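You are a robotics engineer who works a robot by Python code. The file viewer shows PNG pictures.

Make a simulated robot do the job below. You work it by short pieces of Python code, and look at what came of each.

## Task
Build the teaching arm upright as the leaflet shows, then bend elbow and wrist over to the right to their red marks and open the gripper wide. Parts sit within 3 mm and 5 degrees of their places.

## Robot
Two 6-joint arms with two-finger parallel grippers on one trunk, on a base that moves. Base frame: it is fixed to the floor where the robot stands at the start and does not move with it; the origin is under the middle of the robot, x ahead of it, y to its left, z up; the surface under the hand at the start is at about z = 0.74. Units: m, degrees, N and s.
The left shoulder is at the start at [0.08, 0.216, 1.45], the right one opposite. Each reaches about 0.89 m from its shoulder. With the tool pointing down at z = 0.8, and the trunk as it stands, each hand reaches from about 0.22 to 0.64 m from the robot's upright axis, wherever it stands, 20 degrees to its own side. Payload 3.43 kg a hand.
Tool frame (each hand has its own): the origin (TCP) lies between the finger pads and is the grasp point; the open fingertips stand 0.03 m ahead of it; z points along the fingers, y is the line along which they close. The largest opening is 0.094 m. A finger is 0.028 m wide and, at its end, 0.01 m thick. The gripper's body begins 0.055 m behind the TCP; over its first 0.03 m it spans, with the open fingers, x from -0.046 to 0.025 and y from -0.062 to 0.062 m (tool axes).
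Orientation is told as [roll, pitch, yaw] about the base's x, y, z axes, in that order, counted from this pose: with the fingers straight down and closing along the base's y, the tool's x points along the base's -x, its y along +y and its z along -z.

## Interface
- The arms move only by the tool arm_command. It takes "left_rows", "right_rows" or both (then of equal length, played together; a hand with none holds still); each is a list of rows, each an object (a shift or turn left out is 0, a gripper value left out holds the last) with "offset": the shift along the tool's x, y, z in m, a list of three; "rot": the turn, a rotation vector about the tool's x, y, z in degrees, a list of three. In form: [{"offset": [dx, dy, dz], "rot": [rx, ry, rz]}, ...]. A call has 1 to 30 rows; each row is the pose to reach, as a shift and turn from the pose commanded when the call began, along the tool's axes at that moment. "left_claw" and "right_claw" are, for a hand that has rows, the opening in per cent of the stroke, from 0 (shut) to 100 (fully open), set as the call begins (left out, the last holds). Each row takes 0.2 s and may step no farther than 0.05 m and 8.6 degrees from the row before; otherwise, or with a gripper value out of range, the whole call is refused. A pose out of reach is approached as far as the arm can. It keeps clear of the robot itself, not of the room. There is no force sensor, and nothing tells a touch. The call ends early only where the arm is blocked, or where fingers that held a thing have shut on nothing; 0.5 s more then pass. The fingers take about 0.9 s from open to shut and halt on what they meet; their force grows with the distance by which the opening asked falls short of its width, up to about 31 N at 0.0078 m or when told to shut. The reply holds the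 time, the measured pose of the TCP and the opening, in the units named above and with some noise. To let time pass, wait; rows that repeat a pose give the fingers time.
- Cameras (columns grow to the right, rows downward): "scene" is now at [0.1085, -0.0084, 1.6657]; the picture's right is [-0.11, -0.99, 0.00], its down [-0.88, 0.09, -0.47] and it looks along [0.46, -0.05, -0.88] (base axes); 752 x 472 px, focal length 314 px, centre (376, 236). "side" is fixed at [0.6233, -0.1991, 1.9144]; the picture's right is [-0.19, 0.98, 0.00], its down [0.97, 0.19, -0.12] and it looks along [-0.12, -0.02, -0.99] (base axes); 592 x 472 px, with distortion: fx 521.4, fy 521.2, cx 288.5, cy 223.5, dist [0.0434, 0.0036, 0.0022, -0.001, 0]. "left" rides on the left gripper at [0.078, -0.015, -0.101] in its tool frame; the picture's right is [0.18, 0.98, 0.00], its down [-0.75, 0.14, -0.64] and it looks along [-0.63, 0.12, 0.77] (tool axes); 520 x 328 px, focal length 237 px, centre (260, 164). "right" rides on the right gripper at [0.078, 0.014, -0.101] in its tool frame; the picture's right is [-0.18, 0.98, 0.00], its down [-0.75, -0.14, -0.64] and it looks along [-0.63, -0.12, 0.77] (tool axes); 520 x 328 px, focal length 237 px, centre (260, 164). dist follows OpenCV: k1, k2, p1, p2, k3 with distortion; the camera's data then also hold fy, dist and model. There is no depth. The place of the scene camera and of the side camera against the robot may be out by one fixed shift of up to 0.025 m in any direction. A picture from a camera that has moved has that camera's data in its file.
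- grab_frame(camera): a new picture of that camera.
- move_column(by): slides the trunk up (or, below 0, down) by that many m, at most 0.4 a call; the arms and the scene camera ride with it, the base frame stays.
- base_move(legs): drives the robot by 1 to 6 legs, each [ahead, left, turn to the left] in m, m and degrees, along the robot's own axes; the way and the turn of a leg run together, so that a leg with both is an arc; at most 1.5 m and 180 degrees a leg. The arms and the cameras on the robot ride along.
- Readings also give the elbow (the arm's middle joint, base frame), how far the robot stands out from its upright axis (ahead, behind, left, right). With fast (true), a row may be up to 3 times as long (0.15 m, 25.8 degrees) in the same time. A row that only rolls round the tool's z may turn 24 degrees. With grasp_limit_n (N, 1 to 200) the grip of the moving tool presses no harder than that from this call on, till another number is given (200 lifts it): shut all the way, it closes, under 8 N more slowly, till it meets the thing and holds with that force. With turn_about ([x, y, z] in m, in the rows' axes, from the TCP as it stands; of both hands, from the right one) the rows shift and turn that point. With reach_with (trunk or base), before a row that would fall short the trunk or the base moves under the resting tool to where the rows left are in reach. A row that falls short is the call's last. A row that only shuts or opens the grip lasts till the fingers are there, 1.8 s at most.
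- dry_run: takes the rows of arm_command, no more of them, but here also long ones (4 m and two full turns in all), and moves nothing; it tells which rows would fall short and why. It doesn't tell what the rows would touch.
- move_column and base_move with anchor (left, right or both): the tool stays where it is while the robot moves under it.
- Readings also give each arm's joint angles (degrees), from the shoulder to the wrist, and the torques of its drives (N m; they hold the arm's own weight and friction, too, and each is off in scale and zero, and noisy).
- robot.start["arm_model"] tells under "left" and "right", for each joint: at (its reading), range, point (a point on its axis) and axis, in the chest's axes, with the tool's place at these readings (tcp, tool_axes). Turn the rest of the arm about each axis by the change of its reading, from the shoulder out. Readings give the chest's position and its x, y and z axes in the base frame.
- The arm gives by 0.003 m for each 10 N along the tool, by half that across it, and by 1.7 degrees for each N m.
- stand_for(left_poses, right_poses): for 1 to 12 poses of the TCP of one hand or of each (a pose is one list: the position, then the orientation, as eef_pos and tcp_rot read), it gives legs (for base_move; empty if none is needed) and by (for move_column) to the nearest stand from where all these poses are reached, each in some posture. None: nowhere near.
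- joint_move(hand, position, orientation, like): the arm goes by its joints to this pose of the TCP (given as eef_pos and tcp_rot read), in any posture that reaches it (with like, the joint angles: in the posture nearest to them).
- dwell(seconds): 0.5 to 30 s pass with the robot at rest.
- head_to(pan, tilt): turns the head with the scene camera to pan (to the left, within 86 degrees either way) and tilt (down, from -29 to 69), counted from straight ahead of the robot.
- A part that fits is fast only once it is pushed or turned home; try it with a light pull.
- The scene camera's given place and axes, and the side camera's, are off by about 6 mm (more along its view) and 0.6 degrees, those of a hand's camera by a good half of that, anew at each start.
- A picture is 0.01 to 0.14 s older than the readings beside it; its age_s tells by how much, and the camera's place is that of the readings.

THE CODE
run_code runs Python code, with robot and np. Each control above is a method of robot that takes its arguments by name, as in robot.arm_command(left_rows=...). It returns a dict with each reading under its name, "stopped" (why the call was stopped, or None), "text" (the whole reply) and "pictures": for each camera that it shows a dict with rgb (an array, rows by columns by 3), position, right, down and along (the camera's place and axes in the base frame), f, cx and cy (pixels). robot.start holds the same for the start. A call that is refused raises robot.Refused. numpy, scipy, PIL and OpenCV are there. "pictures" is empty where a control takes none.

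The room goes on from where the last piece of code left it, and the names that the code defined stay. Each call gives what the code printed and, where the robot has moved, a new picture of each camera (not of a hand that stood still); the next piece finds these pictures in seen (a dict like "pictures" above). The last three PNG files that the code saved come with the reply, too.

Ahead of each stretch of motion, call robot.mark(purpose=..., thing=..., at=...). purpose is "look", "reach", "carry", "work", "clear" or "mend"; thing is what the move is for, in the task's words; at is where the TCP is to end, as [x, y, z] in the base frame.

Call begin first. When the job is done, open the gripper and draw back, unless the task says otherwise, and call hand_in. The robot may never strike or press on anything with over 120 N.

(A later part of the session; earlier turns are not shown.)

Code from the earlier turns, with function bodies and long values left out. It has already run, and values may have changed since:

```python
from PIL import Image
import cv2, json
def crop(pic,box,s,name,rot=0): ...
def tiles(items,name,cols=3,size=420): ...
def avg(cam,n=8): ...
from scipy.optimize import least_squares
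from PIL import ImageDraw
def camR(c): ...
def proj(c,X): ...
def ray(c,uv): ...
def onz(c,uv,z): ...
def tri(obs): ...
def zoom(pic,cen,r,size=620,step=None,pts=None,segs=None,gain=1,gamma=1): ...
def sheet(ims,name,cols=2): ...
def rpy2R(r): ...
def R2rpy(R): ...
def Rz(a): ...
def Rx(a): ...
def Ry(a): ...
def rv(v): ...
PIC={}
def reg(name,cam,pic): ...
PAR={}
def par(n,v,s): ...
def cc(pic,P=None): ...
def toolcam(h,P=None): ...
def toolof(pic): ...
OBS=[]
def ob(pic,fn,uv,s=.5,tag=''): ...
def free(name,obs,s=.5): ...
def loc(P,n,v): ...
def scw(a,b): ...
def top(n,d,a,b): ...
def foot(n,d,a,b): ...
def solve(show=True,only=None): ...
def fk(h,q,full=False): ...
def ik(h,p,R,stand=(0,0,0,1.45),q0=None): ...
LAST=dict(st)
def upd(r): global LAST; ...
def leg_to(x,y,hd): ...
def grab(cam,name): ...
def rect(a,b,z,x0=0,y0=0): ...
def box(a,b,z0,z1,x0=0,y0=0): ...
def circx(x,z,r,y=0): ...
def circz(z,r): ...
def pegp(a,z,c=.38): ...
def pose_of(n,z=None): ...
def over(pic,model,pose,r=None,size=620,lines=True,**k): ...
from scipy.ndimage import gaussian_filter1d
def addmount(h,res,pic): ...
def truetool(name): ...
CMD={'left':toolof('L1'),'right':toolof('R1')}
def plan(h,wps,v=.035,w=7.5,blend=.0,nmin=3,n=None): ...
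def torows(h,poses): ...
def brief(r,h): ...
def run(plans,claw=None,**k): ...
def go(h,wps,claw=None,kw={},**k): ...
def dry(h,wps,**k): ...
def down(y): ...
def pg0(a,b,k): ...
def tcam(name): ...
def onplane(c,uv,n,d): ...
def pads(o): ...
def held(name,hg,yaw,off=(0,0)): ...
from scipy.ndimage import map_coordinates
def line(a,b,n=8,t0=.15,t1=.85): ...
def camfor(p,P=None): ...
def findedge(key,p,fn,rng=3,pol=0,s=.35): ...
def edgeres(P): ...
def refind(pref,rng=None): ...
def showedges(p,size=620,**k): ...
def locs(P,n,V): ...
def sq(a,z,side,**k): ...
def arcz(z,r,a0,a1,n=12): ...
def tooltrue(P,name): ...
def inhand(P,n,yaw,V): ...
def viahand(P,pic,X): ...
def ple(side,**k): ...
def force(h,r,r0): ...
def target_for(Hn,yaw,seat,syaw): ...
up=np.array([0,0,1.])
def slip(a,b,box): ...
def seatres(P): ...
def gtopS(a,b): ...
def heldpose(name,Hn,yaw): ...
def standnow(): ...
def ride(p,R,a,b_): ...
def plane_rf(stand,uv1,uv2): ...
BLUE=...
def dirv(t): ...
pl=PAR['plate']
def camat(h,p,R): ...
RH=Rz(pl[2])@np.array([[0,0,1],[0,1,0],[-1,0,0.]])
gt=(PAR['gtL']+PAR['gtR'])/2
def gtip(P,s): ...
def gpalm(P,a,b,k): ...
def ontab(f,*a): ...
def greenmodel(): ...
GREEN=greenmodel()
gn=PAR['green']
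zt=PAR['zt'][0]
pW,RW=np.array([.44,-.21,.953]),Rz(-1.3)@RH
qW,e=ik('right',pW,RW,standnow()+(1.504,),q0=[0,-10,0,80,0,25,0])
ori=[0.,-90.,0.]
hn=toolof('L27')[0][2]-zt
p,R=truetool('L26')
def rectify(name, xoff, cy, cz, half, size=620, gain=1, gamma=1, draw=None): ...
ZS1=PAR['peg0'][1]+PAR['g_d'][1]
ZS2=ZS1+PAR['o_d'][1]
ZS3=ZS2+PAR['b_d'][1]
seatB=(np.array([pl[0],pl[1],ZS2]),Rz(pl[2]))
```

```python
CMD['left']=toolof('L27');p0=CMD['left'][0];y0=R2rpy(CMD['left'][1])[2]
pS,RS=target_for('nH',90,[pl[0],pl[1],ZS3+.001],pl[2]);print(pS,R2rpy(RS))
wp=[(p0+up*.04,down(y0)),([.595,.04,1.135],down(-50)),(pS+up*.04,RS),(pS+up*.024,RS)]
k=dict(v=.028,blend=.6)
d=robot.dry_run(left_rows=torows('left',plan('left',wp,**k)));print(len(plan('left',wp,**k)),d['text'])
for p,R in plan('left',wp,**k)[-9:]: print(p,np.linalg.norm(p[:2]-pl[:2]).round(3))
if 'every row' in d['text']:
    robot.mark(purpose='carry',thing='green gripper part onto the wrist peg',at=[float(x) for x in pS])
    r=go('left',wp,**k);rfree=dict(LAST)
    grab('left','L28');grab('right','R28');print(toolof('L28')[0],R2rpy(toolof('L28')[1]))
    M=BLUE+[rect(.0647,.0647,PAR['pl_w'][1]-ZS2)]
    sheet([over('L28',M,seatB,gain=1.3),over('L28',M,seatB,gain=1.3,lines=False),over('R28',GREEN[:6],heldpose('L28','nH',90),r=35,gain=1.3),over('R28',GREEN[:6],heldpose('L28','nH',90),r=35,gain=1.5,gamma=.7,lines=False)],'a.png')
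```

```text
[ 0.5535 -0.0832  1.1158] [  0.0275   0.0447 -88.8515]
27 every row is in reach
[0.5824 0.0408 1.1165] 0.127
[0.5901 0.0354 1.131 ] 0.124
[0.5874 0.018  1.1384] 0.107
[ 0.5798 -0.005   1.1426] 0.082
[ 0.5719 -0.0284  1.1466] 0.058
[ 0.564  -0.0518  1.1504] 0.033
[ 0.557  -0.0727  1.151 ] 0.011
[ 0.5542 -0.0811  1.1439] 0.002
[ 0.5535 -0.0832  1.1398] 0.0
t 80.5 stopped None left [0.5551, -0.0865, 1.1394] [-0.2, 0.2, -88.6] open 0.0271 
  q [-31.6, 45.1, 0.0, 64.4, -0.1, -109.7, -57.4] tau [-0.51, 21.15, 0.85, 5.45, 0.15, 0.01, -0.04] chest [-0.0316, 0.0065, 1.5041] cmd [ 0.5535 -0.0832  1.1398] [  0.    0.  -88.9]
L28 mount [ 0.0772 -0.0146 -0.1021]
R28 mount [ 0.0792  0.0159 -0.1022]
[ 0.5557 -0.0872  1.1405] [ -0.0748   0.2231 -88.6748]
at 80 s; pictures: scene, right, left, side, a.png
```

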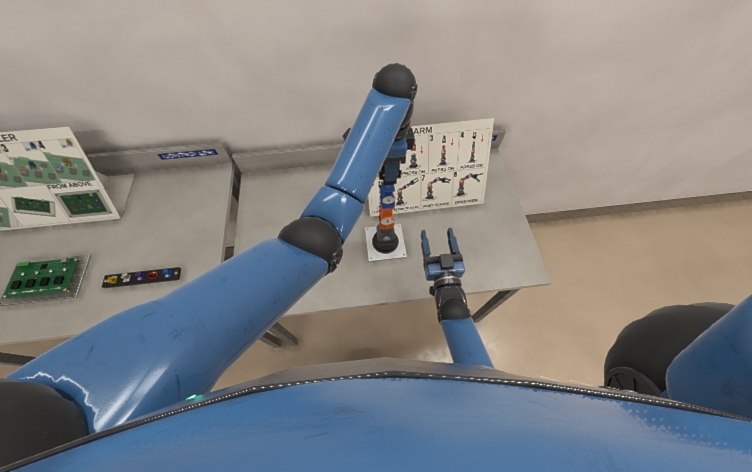

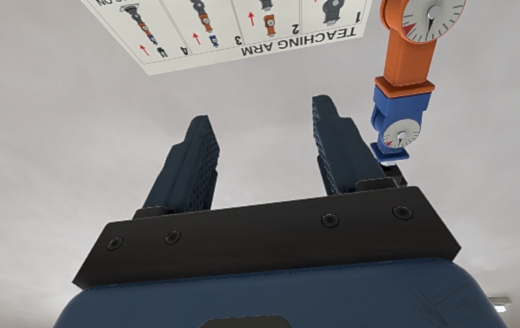

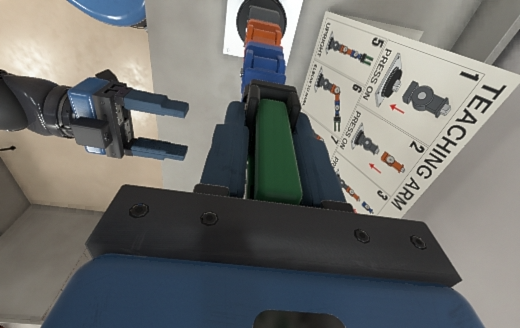

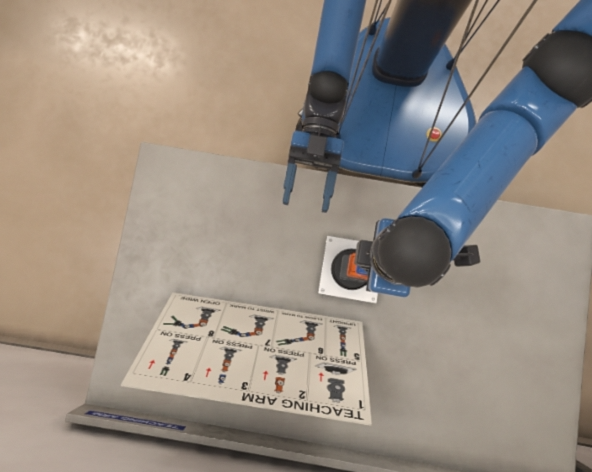

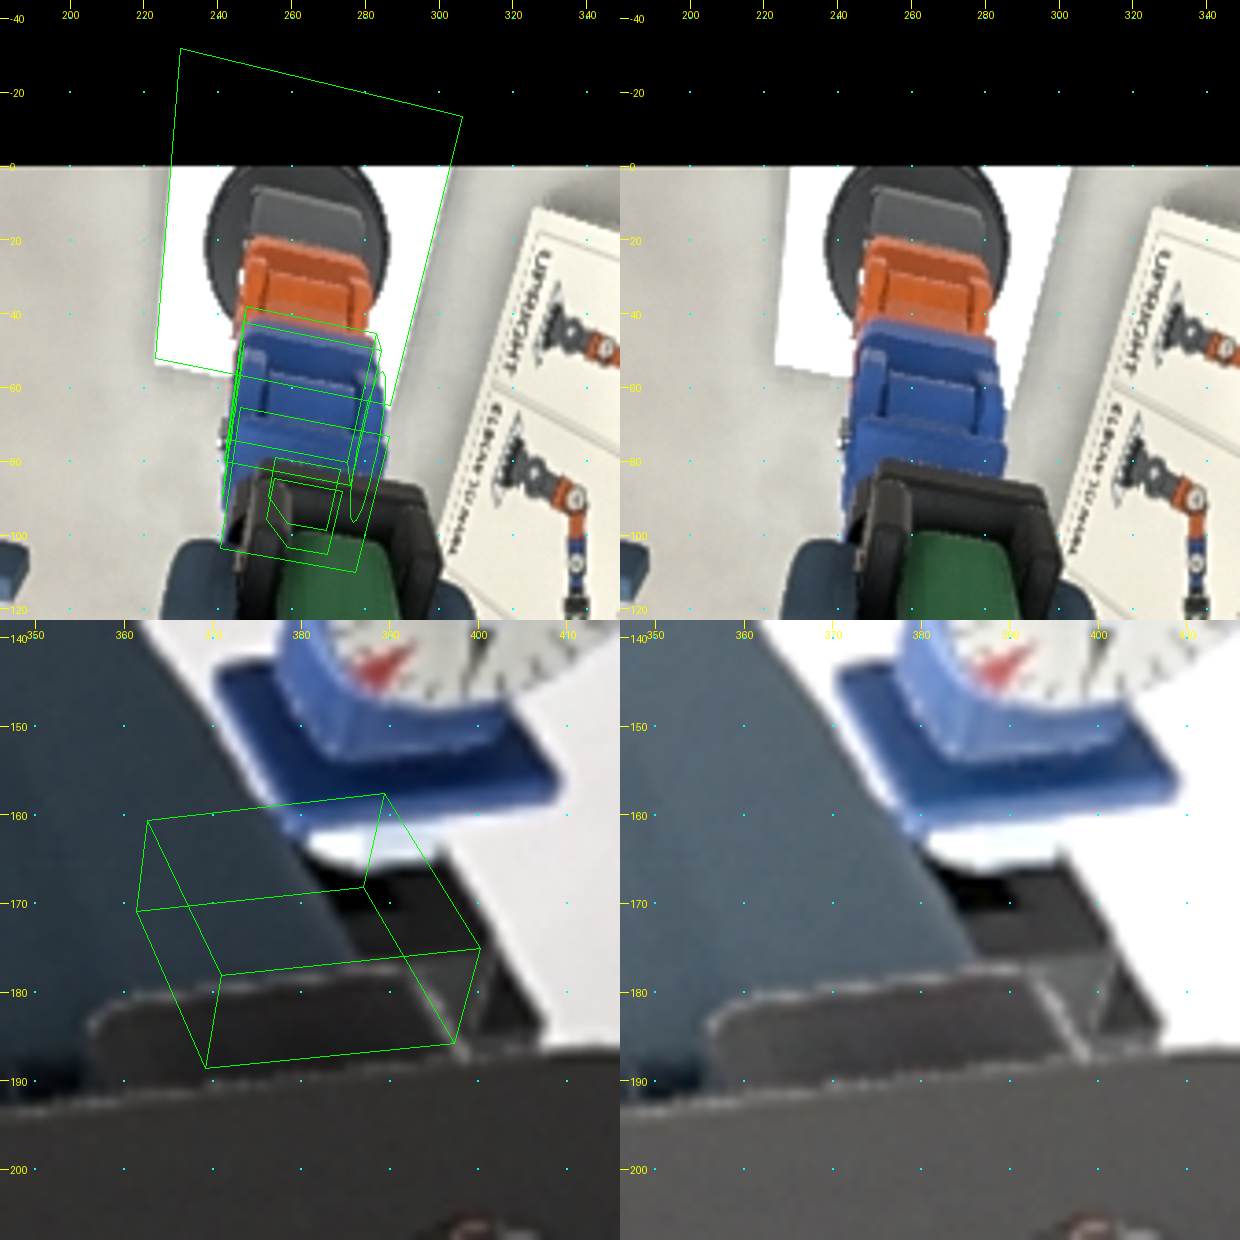

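```python
par('ax',[.046,.042],.002);par('th28',[0,0],.7);par('n_fe',.0155,.0004);par('dialx',[-.021,-.019],.001)
def link(P,k,th,V):
    # k: 1 orange lower, 2 orange upper, 3 blue lower, 4 blue upper, 5 green; V in that part's own frame -> world
    V=np.array(V,float);ze,zw=P['ax'];e=np.array([0,0,1.])
    if k==5: V=V+e*P['b_d'][1]
    if k>=4: V=(V-e*zw)@Rx(th[1]).T+e*zw
    if k>=3: V=V+e*P['o_d'][1]
    if k>=2: V=(V-e*ze)@Rx(th[0]).T+e*ze
    return locs(P,'plate',V+e*(P['peg0'][1]+P['g_d'][1]))
findedge('L28+x','L28',ple('+x',t0=.1,t1=.7),2.5);findedge('L28-x','L28',ple('-x',t0=.45,t1=.95),2.5);findedge('L28-y','L28',ple('-y',t0=.03,t1=.25),2.5)
findedge('gS28','L28',lambda P:locs(P,'plate',sq(P['g_fe'][0],P['peg0'][1],'+y')),2.2)
findedge('oS28','L28',lambda P:link(P,1,P['th28'],sq(P['o_fe'][0],0,'+y')),3)
solve(show=['n_L28'],only=['n_L28'])
refind('L28',1.5)
findedge('bS28','L28',lambda P:link(P,3,P['th28'],sq(P['b_fe'][0],0,'+y')),3)
def stackmodel(th,parts=(1,2,3,4,5)):
    P=PAR;ze,zw=P['ax'];ho_,hb=P['o_d'][1],P['b_d'][1];M=[]
    G={1:box(.0213,.0213,0,.018)+[circx(-.021,ze,.021)],2:box(.0186,.0186,ho_-.003,ho_),3:box(.0185,.0185,0,.018)+[circx(-.019,zw,.018)],4:box(.0155,.0155,hb-.003,hb),5:greenmodel()}
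    for k in parts: M+=[link(P,k,th,m) for m in G[k]]
    return M
I0=(np.zeros(3),np.eye(3))
sheet([over('L28',stackmodel(PAR['th28'],(2,3,4)),I0,gain=1.4),over('L28',stackmodel(PAR['th28'],(2,3,4)),I0,gain=1.4,lines=False),over('R28',stackmodel(PAR['th28'],(2,3,4)),I0,gain=1.2),over('R28',stackmodel(PAR['th28'],(2,3,4)),I0,gain=1.2,lines=False)],'a.png')
print(slip('L27','L28',(252,86,296,198)))
```

```text
n_L28 [-0.0002  0.0012 -0.0003  0.0363  0.0051 -0.0034] +- [0.0004 0.0004 0.0007 0.0426 0.0366 0.0398]
rms 0.5319570996759415
(0.961, array([0.15, 0.56]))
at 80 s; pictures: a.png
```

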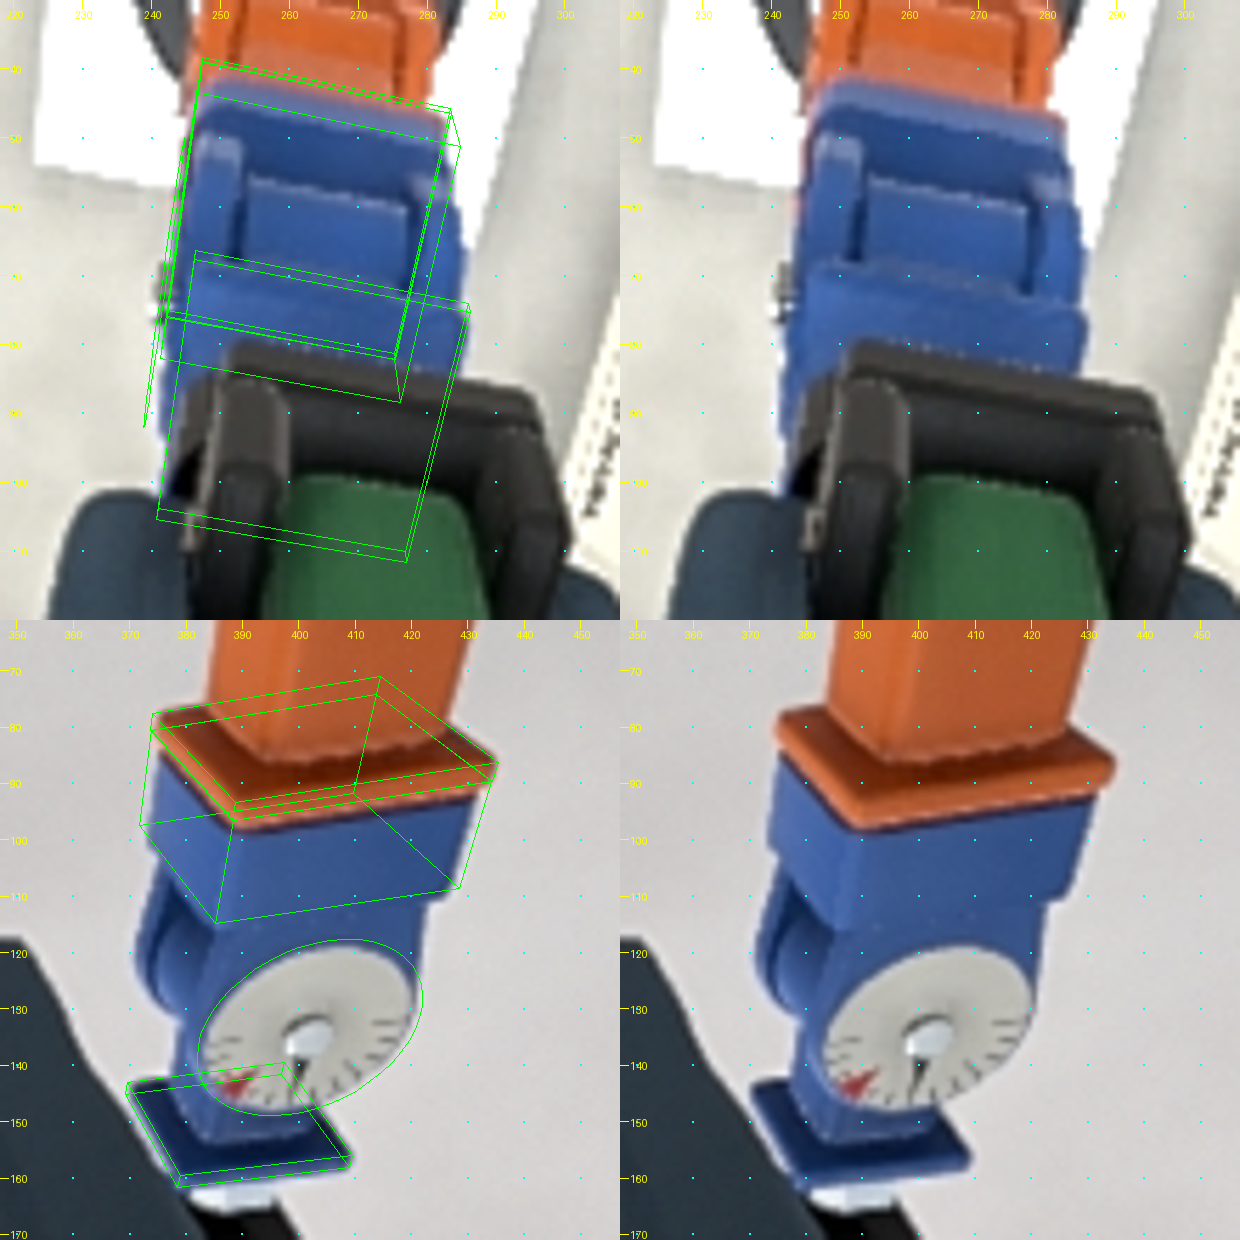

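```python
L_=lambda k,f:(lambda P:link(P,k,P['th28'],f(P)))
par('b_te',.016,.0005);par('o_te',.019,.0005);par('flt',.0035,.001)
findedge('bT28','L28',L_(4,lambda P:sq(P['b_te'][0],P['b_d'][1]-P['flt'][0]+.0005,'+y',t0=.1,t1=.9)),2.5,s=.6)
findedge('bT28x','L28',L_(4,lambda P:sq(P['b_te'][0],P['b_d'][1]-.001,'+x',t0=.8,t1=.94,n=4)),2)
findedge('bTR1','R28',L_(4,lambda P:sq(P['b_te'][0],P['b_d'][1]-.0007,'-x')),2)
findedge('bTR2','R28',L_(4,lambda P:sq(P['b_te'][0],P['b_d'][1]-.0007,'-y',t0=.3,t1=.9)),1.2)
findedge('bTR3','R28',L_(4,lambda P:sq(P['b_te'][0],P['b_d'][1]-P['flt'][0]+.0005,'+y',t0=.6,t1=.9,n=4)),1.5)
findedge('bTR4','R28',L_(4,lambda P:sq(P['b_te'][0],P['b_d'][1]-P['flt'][0]+.0005,'+x',t0=.08,t1=.2,n=3)),1.5)
findedge('oTR1','R28',L_(2,lambda P:sq(P['o_te'][0],P['o_d'][1]-.0005,'-x')),2)
findedge('oTR3','R28',L_(2,lambda P:sq(P['o_te'][0],P['o_d'][1]-P['flt'][0]+.0005,'+y',t0=.65,t1=.9,n=4)),1.5)
findedge('oTR4','R28',L_(2,lambda P:sq(P['o_te'][0],P['o_d'][1]-P['flt'][0]+.0005,'+x',t0=.08,t1=.2,n=3)),1.5)
findedge('nR1','R28',lambda P:viahand(P,'L28',inhand(P,'nH',90,sq(P['n_fe'][0],0,'+y',t0=.45,t1=.9,n=5))),3.5)
ob('R28',lambda P:viahand(P,'L28',inhand(P,'nH',90,[-P['n_fe'][0],P['n_fe'][0],0])),(402.3,175),.6,'nfoot')
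OBS[:]=[(p,f,uv+([.15,.56] if t=='nHpalm' else 0),s,t+('_' if t=='nHpalm' else '')) for p,f,uv,s,t in OBS]
# dial centres, read in the rectified picture
c=dict(cc('R27'))
ob('R28',L_(1,lambda P:[P['dialx'][0],0,P['ax'][0]]),proj(c,locs(PAR,'plate',[[-.021,.0002,.9204]]))[0],.5,'dial')
ob('R28',L_(3,lambda P:[P['dialx'][1],0,P['ax'][1]]),proj(c,locs(PAR,'plate',[[-.019,-.0003,1.0235]]))[0],.5,'dial')
solve(show=['n_L28','n_R28','th28','ax','nH','n_fe','b_te','o_te','flt','b_d','o_d','g_d','b_fe','plate','dialx','peg0'])
print('tool',truetool('L28')[0],'foot',heldpose('L28','nH',90)[0],'seat',link(PAR,5,PAR['th28'],[0,0,0]))
sheet([showedges('L28',gamma=.8),showedges('R28',gamma=.8)],'a.png')
```

```text
plate [ 0.5532 -0.0831  1.2521] +- [0.0002 0.0002 0.0772]
g_d [0.0216 0.1054] +- [0.0001 0.0004]
o_d [0.0186 0.1084] +- [0.0001 0.0005]
b_d [0.0155 0.0779] +- [0.0001 0.0004]
peg0 [ 0.0133  0.7682  0.7802 -0.0419] +- [0.0001 0.0006 0.0006 0.472 ]
b_fe [0.0185] +- [0.0002]
nH [ 0.0006 -0.0002  0.0559  0.0447  0.0394 -0.1031] +- [0.0006 0.0003 0.0008 0.2709 0.284  0.2816]
n_L28 [-0.0001  0.0013 -0.0005  0.0124  0.0085 -0.0019] +- [0.0004 0.0005 0.0006 0.0381 0.0362 0.0398]
n_R28 [ 0.0002 -0.0005 -0.0004  0.0088  0.0034 -0.0091] +- [0.0006 0.0005 0.0005 0.0397 0.0393 0.0397]
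ax [0.046  0.0408] +- [0.0006 0.0007]
th28 [ 0.4445 -0.4938] +- [0.2161 0.5052]
n_fe [0.0159] +- [0.0004]
dialx [-0.0205 -0.0188] +- [0.0008 0.0007]
b_te [0.016] +- [0.0002]
o_te [0.0196] +- [0.0004]
flt [0.0044] +- [0.0005]
rms 0.5319815958212467
tool [ 0.5555 -0.0859  1.14  ] foot [ 0.5552 -0.0851  1.0841] seat [ 0.5533 -0.0839  1.06  ]
L28 {'L28+x': (0.03, 8), 'L28-x': (0.12, 8), 'L28-y': (-0.24, 8), 'gS28': (-0.07, 8), 'oS28': (-0.24, 8), 'bS28': (0.16, 8), 'bT28': (-0.18, 8), 'bT28x': (0.05, 4)}
R28 {'bTR1': (-0.12, 8), 'bTR2': (-0.07, 8), 'bTR3': (0.05, 4), 'bTR4': (-0.04, 3), 'oTR1': (0.21, 7), 'oTR3': (-0.01, 4), 'oTR4': (0.04, 3), 'nR1': (0.24, 5)}
at 80 s; pictures: a.png
```

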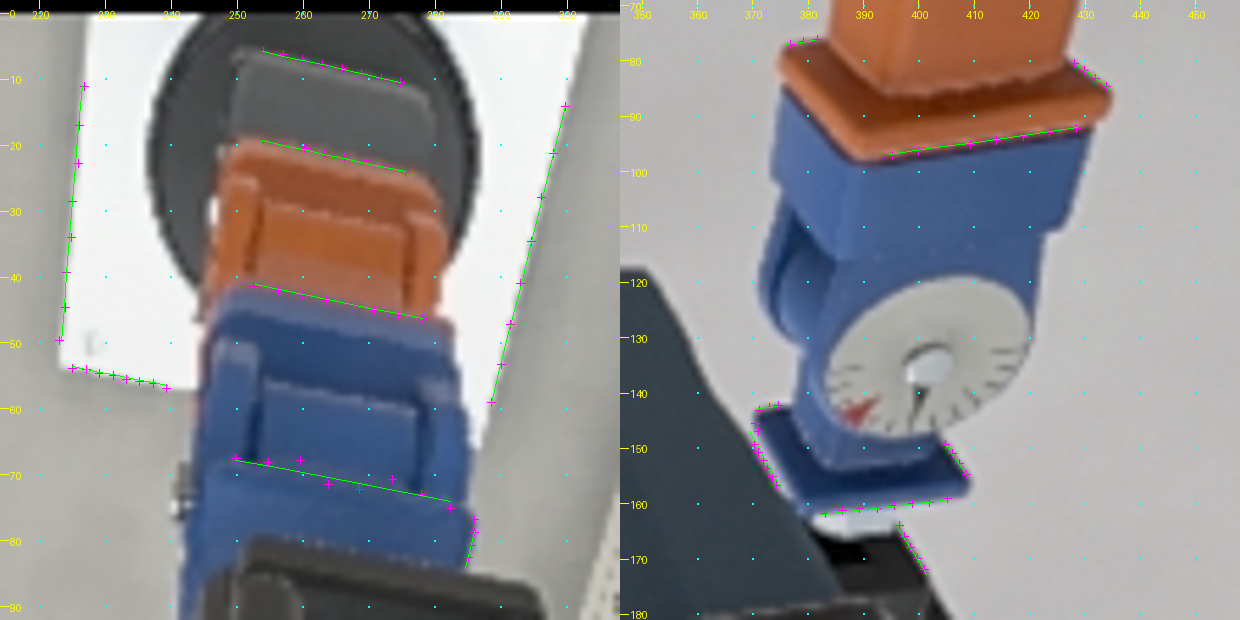

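```python
pl=PAR['plate'];CMD['left']=truetool('L28');pS,RS=target_for('nH',90,link(PAR,5,PAR['th28'],[0,0,0]),pl[2]);print(pS,R2rpy(RS))
r=go('left',[(pS+up*.018,RS),(pS+up*.006,RS)],v=.006);print(force('left',r,rfree))
grab('left','L29');grab('right','R29');print(toolof('L29')[0],R2rpy(toolof('L29')[1]))
lag=(toolof('L29')[0][2]+r['left_eef_pos'][2])/2-CMD['left'][0][2];print('lag',lag)
ims=[zoom(PIC['R29'],(395,155),35,gain=1.4,gamma=.7)]
if lag<.003 and not r['stopped']:
    robot.mark(purpose='work',thing='press the green gripper part home',at=[float(x) for x in pS])
    r=go('left',[(pS-up*.008,RS)],v=.004);print(force('left',r,rfree))
    grab('left','L30');grab('right','R30');print(toolof('L30')[0],R2rpy(toolof('L30')[1]))
    print('slip',slip('L28','L30',(252,86,296,198)));ims.append(zoom(PIC['R30'],(395,155),35,gain=1.4,gamma=.7))
sheet(ims,'a.png')
```

```text
[ 0.5534 -0.0844  1.1159] [  0.0447  -0.0394 -88.851 ]
t 82.0 stopped None left [0.5532, -0.0842, 1.1223] [-0.2, -0.1, -89.2] open 0.0271 
  q [-31.4, 43.8, 0.0, 63.8, 0.3, -107.6, -57.9] tau [-0.49, 19.57, 0.5, 6.54, 0.23, 0.04, -0.06] chest [-0.0318, 0.0064, 1.5041] cmd [ 0.5534 -0.0844  1.1219] [  0.   -0.  -88.9]
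[ 28.6 -17.4 -18.9]
L29 mount [ 0.0781 -0.0145 -0.1008]
R29 mount [ 0.0791  0.016  -0.1023]
[ 0.5538 -0.0843  1.1222] [ -0.1819  -0.2138 -89.1736]
lag 0.0004027976932006183
t 83.5 stopped None left [0.554, -0.0841, 1.1177] [0.2, 0.0, -89.1] open 0.0271 
  q [-31.5, 43.8, 0.0, 62.4, 0.1, -106.2, -57.9] tau [-2.25, 11.53, 0.03, 1.41, 0.58, 0.3, -0.02] chest [-0.0339, 0.0062, 1.5026] cmd [ 0.5534 -0.0844  1.1079] [  0.   -0.  -88.9]
[18.4 -7.7  3.3]
L30 mount [ 0.0791 -0.0143 -0.0991]
R30 mount [ 0.0763  0.0155 -0.1017]
[ 0.5545 -0.083   1.1157] [  0.0801  -0.0198 -89.0579]
slip (0.989, array([-0.15,  0.16]))
at 83 s; pictures: scene, right, left, side, a.png
```

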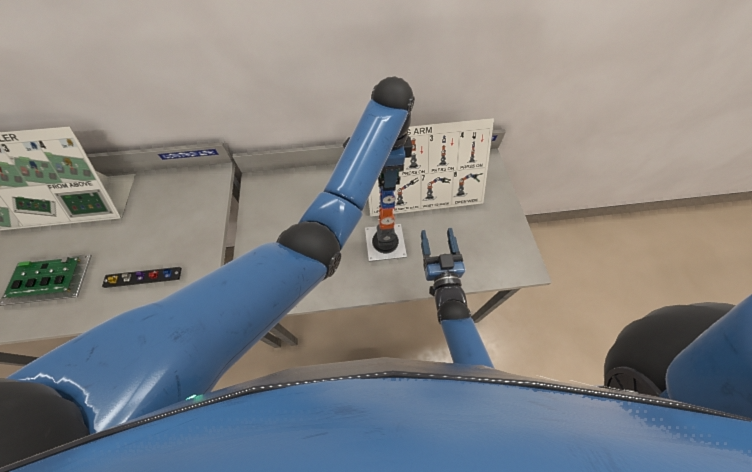

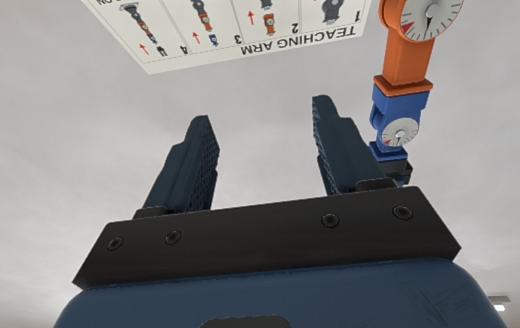

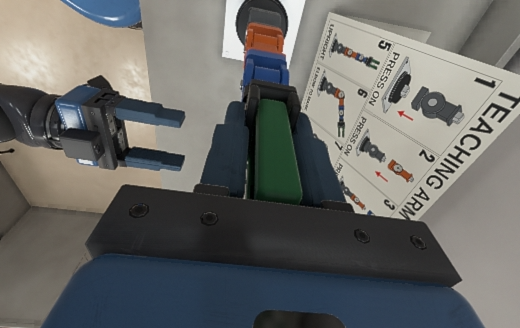

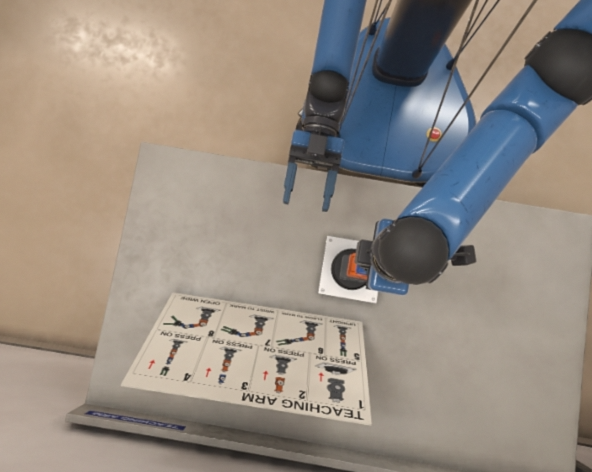

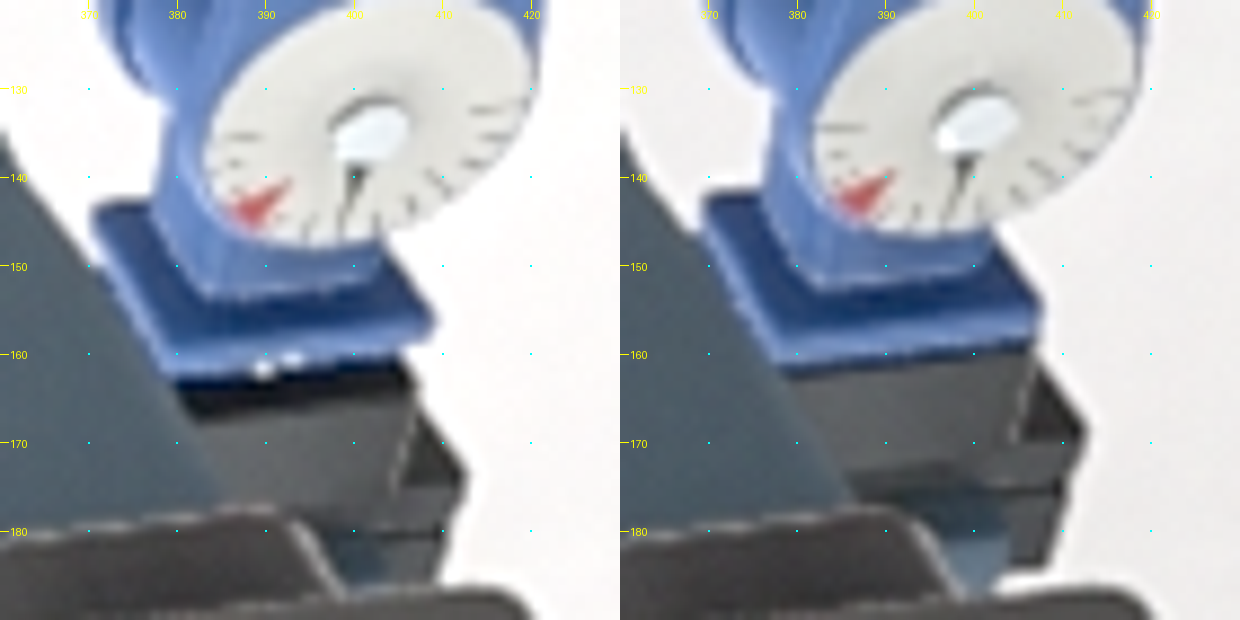

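```python
robot.mark(purpose='work',thing='light pull on the green gripper part',at=[float(x) for x in pS])
r=go('left',[(pS+up*.005,RS)],v=.006)
grab('left','L31');grab('right','R31');print(toolof('L31')[0],R2rpy(toolof('L31')[1]))
print('slip',slip('L28','L31',(252,86,296,198)),'stack 30->31',slip('L30','L31',(246,25,286,76)),'29->31',slip('L29','L31',(246,25,286,76)),'leaflet',slip('L30','L31',(440,70,505,190)),slip('L29','L31',(440,70,505,190)))
sheet([zoom(PIC[n],(400,130),58,gain=1.3,gamma=.7) for n in('R30','R31')],'a.png')
```

```text
t 84.5 stopped None left [0.5538, -0.0839, 1.1177] [0.2, 0.0, -89.1] open 0.0271 
  q [-31.6, 43.2, 0.0, 64.1, 0.0, -107.0, -57.8] tau [-1.0, 24.54, 0.26, 8.46, 0.21, -0.41, -0.14] chest [-0.0288, 0.0071, 1.5023] cmd [ 0.5534 -0.0844  1.1209] [  0.   -0.  -88.9]
L31 mount [ 0.0792 -0.0143 -0.0992]
R31 mount [ 0.0758  0.0153 -0.1016]
[ 0.5543 -0.0827  1.1158] [  0.0905  -0.0109 -89.0763]
slip (0.989, array([-0.13,  0.16])) stack 30->31 (0.993, array([-0.11,  0.12])) 29->31 (0.96, array([-0.61,  1.88])) leaflet (0.999, array([-0.05,  0.15])) (0.986, array([2.13, 2.44]))
at 85 s; pictures: scene, right, side, a.png
```

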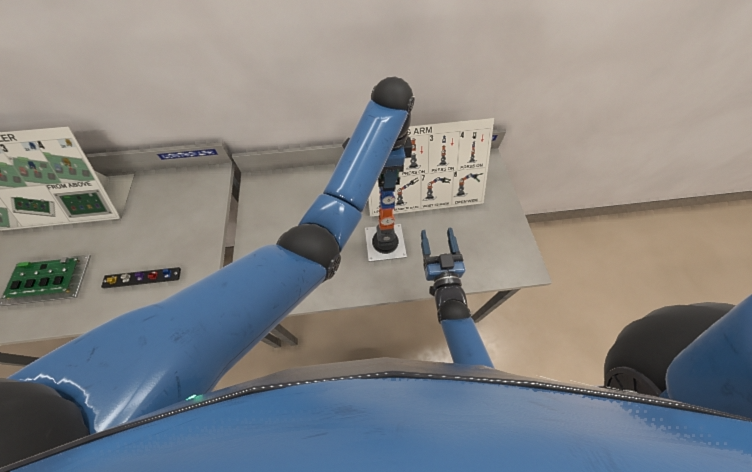

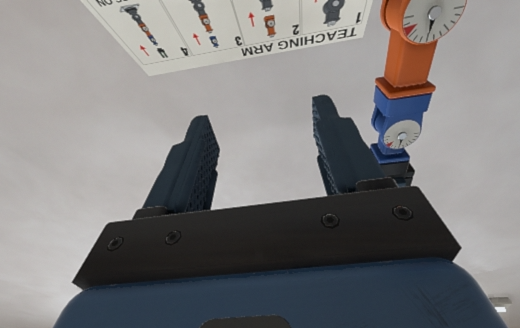

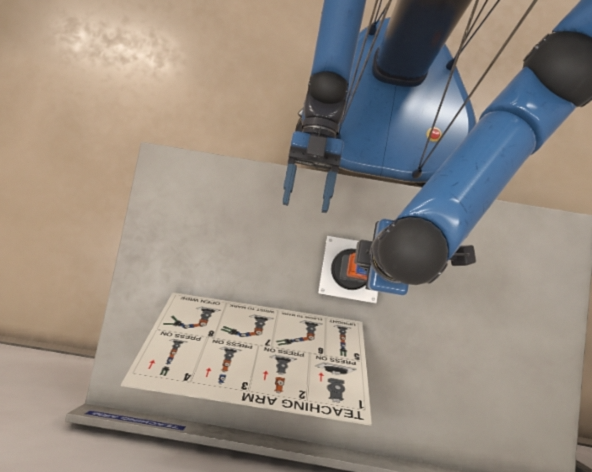

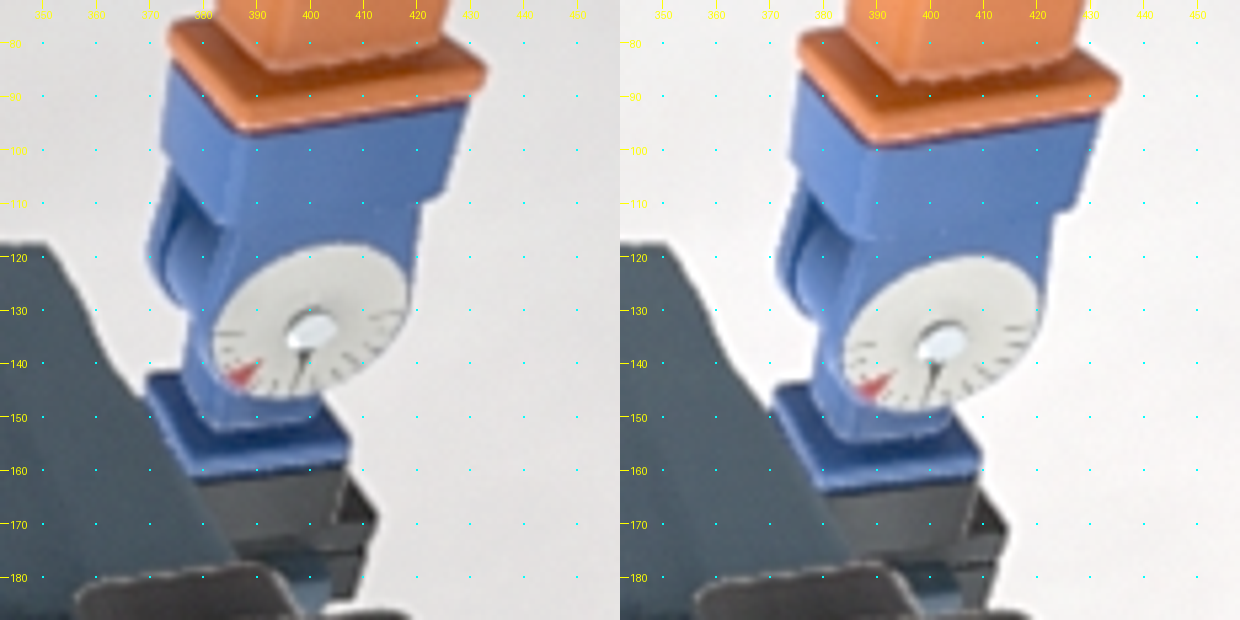

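```python
T=toolcam('right');print('finger steps',onplane(T,(176.5,144),[0,1,0],-.047),onplane(T,(192.5,176),[0,1,0],-.047),'back',[onplane(T,uv,[1,0,0],.011) for uv in[(357,92),(370,110),(386,113),(400,134),(433,171)]])
robot.mark(purpose='clear',thing='green gripper part',at=[.56,.19,1.07])
r=go('left',[(pS+up*.001,RS)],claw=62,n=2)
if r['left_opening']<.052: r=run({'left':[CMD['left']]})
grab('left','L32');grab('right','R32');CMD['left']=toolof('L32');CMD['right']=toolof('R32');p0=CMD['left'][0];print(p0)
RH=Rz(pl[2])@np.array([[0,0,1],[0,1,0],[-1,0,0.]]);AX=Rz(pl[2])@[1,0,0];EY=Rz(pl[2])@[0,1,0]
E0=link(PAR,1,[0,0],[0,0,PAR['ax'][0]]);print('elbow',E0)
gE=E0+up*.037-AX*.016
wl=[(pS+EY*.008+up*.02,RS),(pS+EY*.062+up*.024,RS),([.585,.06,1.13],down(-80)),([.56,.19,1.07],down(-60))]
wr=[(gE-AX*.055,RH)]
n=max(len(plan('left',wl,v=.025)),len(plan('right',wr)))
PL={'left':plan('left',wl,blend=.4,v=.025,n=n),'right':plan('right',wr,n=n)}
d=robot.dry_run(left_rows=torows('left',PL['left']),right_rows=torows('right',PL['right']));print(n,d['text'])
if 'every row is in reach' in d['text']:
    robot.mark(purpose='reach',thing='orange forearm of the teaching arm, for bending the elbow',at=[float(x) for x in gE])
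    r=run(PL,{'right':58})
    grab('right','R33');print(toolof('R33'))
    sheet([over('R33',stackmodel(PAR['th28'],(1,2,3)),I0,gain=1.2),rectify('R33',-.0205,0,.94,.05)],'a.png')
```

```text
finger steps [ 0.0107 -0.047   0.0076] [-0.014  -0.047   0.0075] back [array([0.011 , 0.0584, 0.0327]), array([0.011 , 0.0581, 0.0103]), array([0.011 , 0.0639, 0.005 ]), array([ 0.011 ,  0.0625, -0.0136]), array([ 0.011 ,  0.0632, -0.0379])]
t 85.5 stopped None left [0.5522, -0.0851, 1.1179] [0.2, 0.0, -89.1] open 0.0584 
  q [-31.6, 43.5, 0.0, 63.4, 0.0, -106.7, -57.8] tau [-0.31, 19.65, 0.32, 5.61, 0.05, -0.07, -0.06] chest [-0.0322, 0.0061, 1.5035] cmd [ 0.5534 -0.0844  1.1169] [  0.   -0.  -88.9]
L32 mount [ 0.078  -0.0131 -0.1002]
R32 mount [ 0.079   0.0157 -0.1014]
[ 0.5537 -0.0852  1.1172]
elbow [ 0.5532 -0.0831  0.9197]
15 every row is in reach
t 88.9 stopped None left [0.5592, 0.1901, 1.0698] [-0.1, 0.0, -59.8] open 0.0584 
  q [-3.9, 27.6, 0.0, 82.7, 0.1, -110.2, -56.0] tau [0.19, 15.81, 0.29, 5.46, 0.11, -0.15, -0.06] chest [-0.0321, 0.0061, 1.5035] cmd [0.56 0.19 1.07] [  0.   0. -60.]
code10:44: UserWarning: Gimbal lock detected. Setting third angle to zero since it is not possible to uniquely determine all angles.
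  for h,ps in plans.items(): CMD[h]=ps[-1];brief(r,h)
t 88.9 stopped None right [0.4827, -0.0856, 0.9585] [104.3, -89.7, -103.1] open 0.0542 
  q [-27.3, -6.8, 0.0, 68.9, 46.7, 37.8, -39.7] tau [-0.88, 5.75, -0.38, 7.66, -0.61, 0.67, 0.21] chest [-0.0321, 0.0061, 1.5035] cmd [ 0.4823 -0.0847  0.9567] [  1.3 -90.    0. ]
R33 mount [ 0.078   0.0135 -0.1018]
(array([ 0.4818, -0.0863,  0.9586]), array([[ 0.0025, -0.02  ,  0.9998],
       [ 0.0064,  0.9998,  0.02  ],
       [-1.    ,  0.0064,  0.0027]]))
at 89 s; pictures: scene, right, left, side, a.png
```

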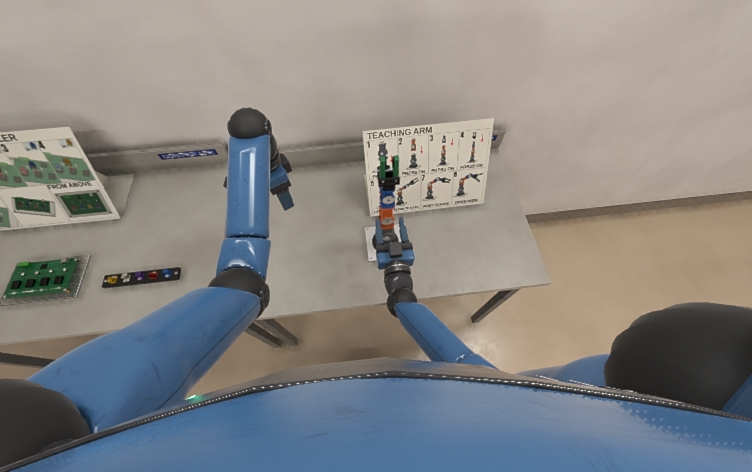

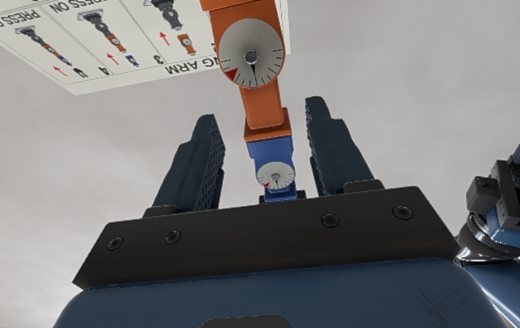

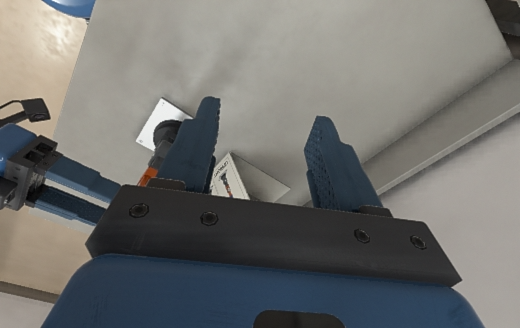

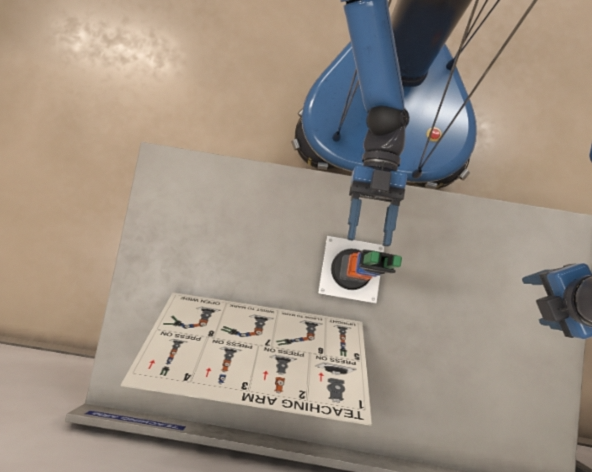

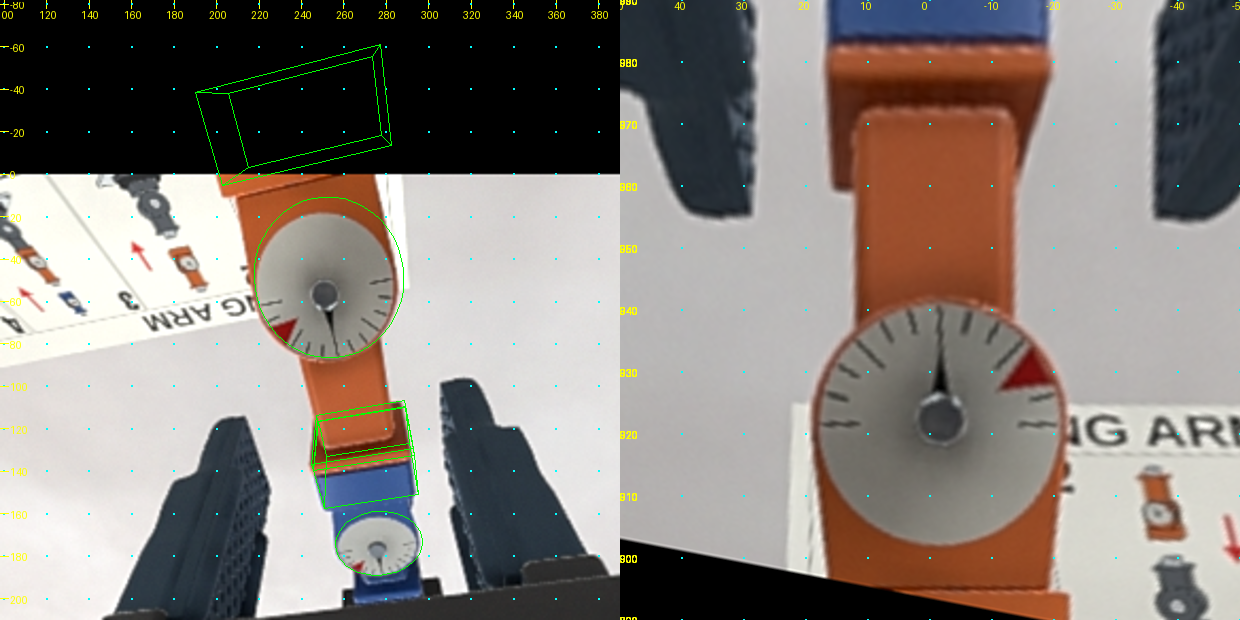

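```python
import warnings;warnings.filterwarnings('ignore')
p,R=truetool('R33');CMD['right']=(p+EY*.0016-up*.0019,R)
gE=E0+up*.039-AX*.015
r=go('right',[(gE,RH)],claw=50,v=.02)
r=run({'right':[CMD['right']]},{'right':0})
grab('right','R34');print(toolof('R34'))
def circ2(y,z,r): t=np.linspace(0,2*np.pi,73);return np.c_[y+r*np.sin(t),z+r*np.cos(t)]
def fitdial(name,xoff,y,z,r0,a0=0,a1=360):
    c=cc(name);img=c['rgb'].astype(float)
    for it in range(2):
        pts=[]
        for t in np.radians(np.arange(a0,a1,5.)):
            rr=np.linspace(r0-.004/(it+1),r0+.004/(it+1),61);Y=y-rr*np.sin(t);Z=z+rr*np.cos(t)
            uv=proj(c,locs(PAR,'plate',np.c_[np.full(61,xoff),Y,Z]))-.5
            if uv.min()<1 or uv[:,0].max()>img.shape[1]-2 or uv[:,1].max()>img.shape[0]-2: continue
            px=np.array([map_coordinates(img[:,:,k],[uv[:,1],uv[:,0]],order=1) for k in range(3)])
            sat=(px.max(0)-px.min(0))/(px.max(0)+20);g=gaussian_filter1d(sat,2,order=1);i=g.argmax();pts.append((Y[i],Z[i]))
        pts=np.array(pts)
        o=least_squares(lambda q:(np.hypot(pts[:,0]-q[0],pts[:,1]-q[1])-q[2])*1000,[y,z,r0],loss='cauchy',f_scale=.2,x_scale=.001);y,z,r0=o.x
    return o.x
dE=fitdial('R34',-.0205,0,.9205,.0195);print('dial',dE,'from R33',fitdial('R33',-.0205,-.0016,.9216,.0195))
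rectify('R34',-.0205,0,.935,.04,900,draw=[circ2(*dE)]).save('a.png')
```

```text
t 90.2 stopped None right [0.5388, -0.0844, 0.9602] [-109.8, -89.9, 111.5] open 0.0472 
  q [-22.1, 1.1, 0.0, 60.9, 38.9, 34.4, -33.8] tau [-1.33, 8.38, -0.18, 7.6, -0.33, 0.78, 0.12] chest [-0.0319, 0.0063, 1.5035] cmd [ 0.5382 -0.0835  0.9587] [  1.3 -90.    0. ]
t 91.3 stopped None right [0.5384, -0.0847, 0.9608] [-71.4, -89.9, 73.3] open 0.0316 
  q [-22.2, 1.0, 0.0, 61.1, 38.9, 34.1, -33.8] tau [-0.14, 9.92, -0.3, 8.57, -0.26, 1.34, 0.17] chest [-0.0306, 0.007, 1.5032] cmd [ 0.5382 -0.0835  0.9587] [  1.3 -90.    0. ]
R34 mount [ 0.0781  0.0157 -0.1021]
(array([ 0.5373, -0.0832,  0.9605]), array([[-0.0019, -0.0316,  0.9995],
       [-0.0018,  0.9995,  0.0316],
       [-1.    , -0.0017, -0.0019]]))
dial [0.0004 0.9214 0.0196] from R33 [-0.0015  0.9214  0.0195]
at 91 s; pictures: scene, right, side, a.png
```

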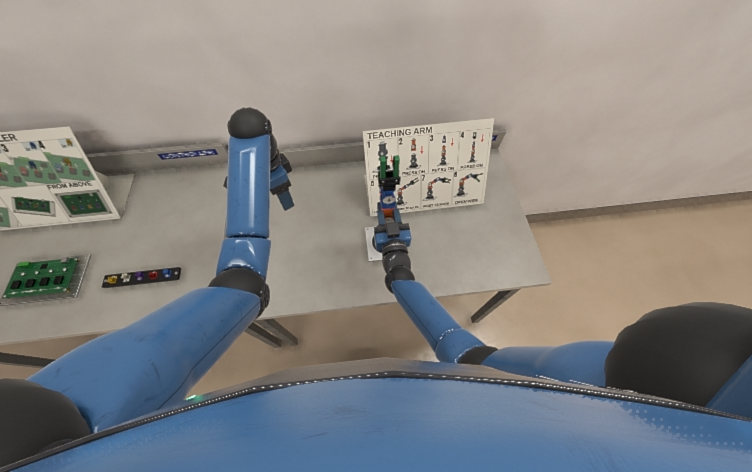

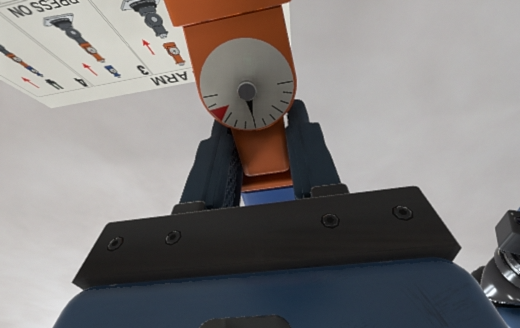

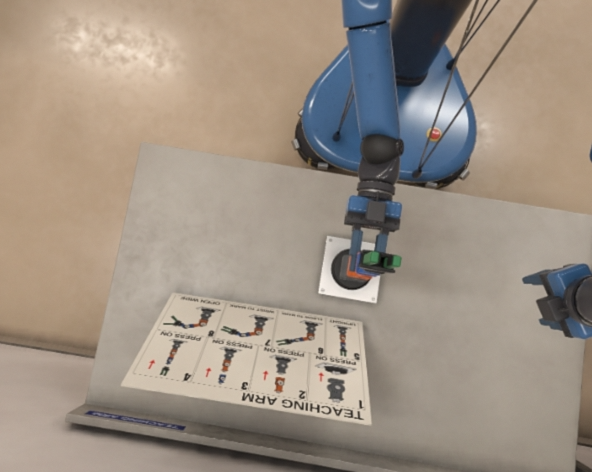

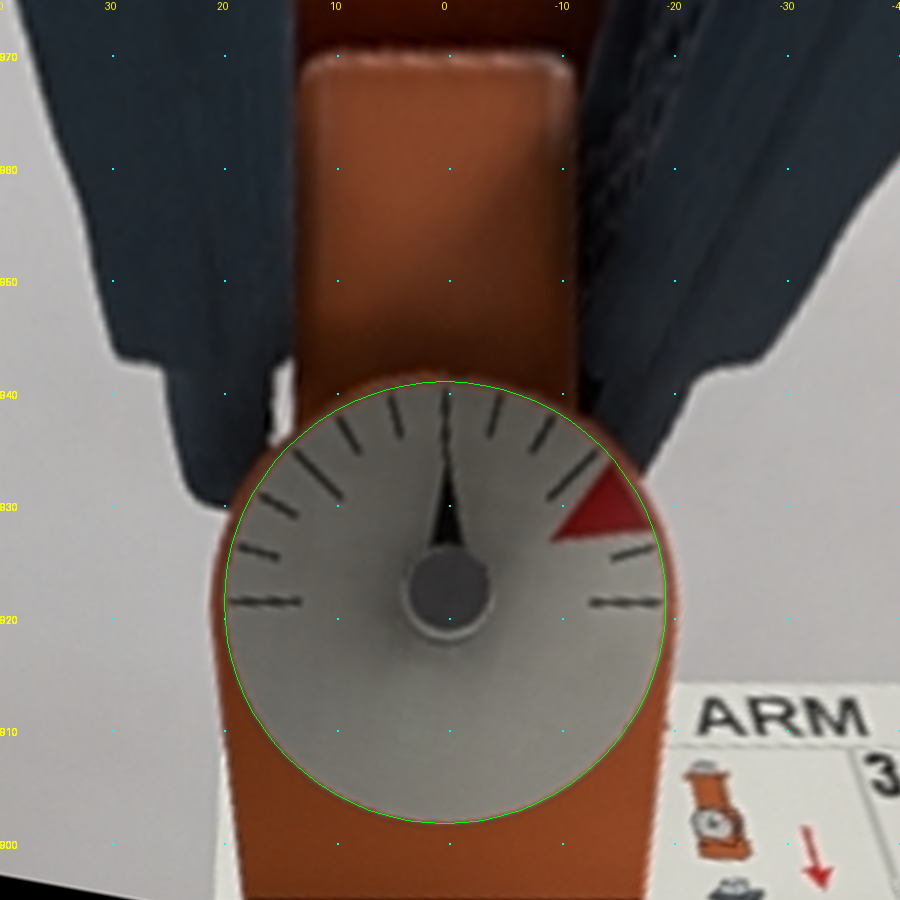

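```python
def arc(h,cen,ang,n):
    p,R=CMD[h];vel=np.minimum(1,np.minimum(np.arange(n)+.7,n-np.arange(n)-.5)/3);f=np.cumsum(vel)/vel.sum()
    return [(cen+rv(AX*ang*t)@(p-cen),rv(AX*ang*t)@R) for t in f]
def rollof(name): R=RH.T@truetool(name)[1];return np.degrees(np.arctan2(R[1,0],R[0,0]))
A=arc('right',E0,60.3,14)
d=robot.dry_run(right_rows=torows('right',A));print(d['text'])
if 'every row' in d['text']:
    robot.mark(purpose='work',thing='bend the elbow to its red mark',at=[float(x) for x in A[-1][0]])
    r=run({'right':A})
    grab('right','R35');grab('scene','sc35');grab('side','sd35');print(toolof('R35')[0],rollof('R34'),rollof('R35'))
    dE=fitdial('R35',-.0205,0,.9205,.0195);print(dE)
    def rayl(d,a,r0,r1): a=np.radians(a);return [(d[0]-r*np.sin(a),d[1]+r*np.cos(a)) for r in(r0,r1)]
    sheet([rectify('R35',-.0205,dE[0],dE[1],.026,draw=[circ2(*dE),rayl(dE,60,.018,.025)]),over('sc35',stackmodel([60,0]),I0,gain=1.3),over('sd35',stackmodel([60,0]),I0,gain=1.3)],'a.png')
```

```text
every row is in reach
t 94.5 stopped None right [0.5394, -0.1181, 0.9424] [90.5, -30.3, -88.8] open 0.0316 
  q [-16.4, 1.9, 0.0, 55.3, 26.3, 36.2, 37.9] tau [-2.31, 8.92, -0.28, 7.31, -0.14, 0.7, 0.36] chest [-0.0305, 0.0066, 1.504] cmd [ 0.539  -0.1173  0.939 ] [ 90.  -29.7 -88.7]
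R35 mount [ 0.0788  0.0132 -0.1011]
[ 0.5396 -0.1174  0.9415] -0.09873759379309867 59.658648739883134
[0.0004 0.9216 0.0194]
at 95 s; pictures: scene, right, side, a.png
```

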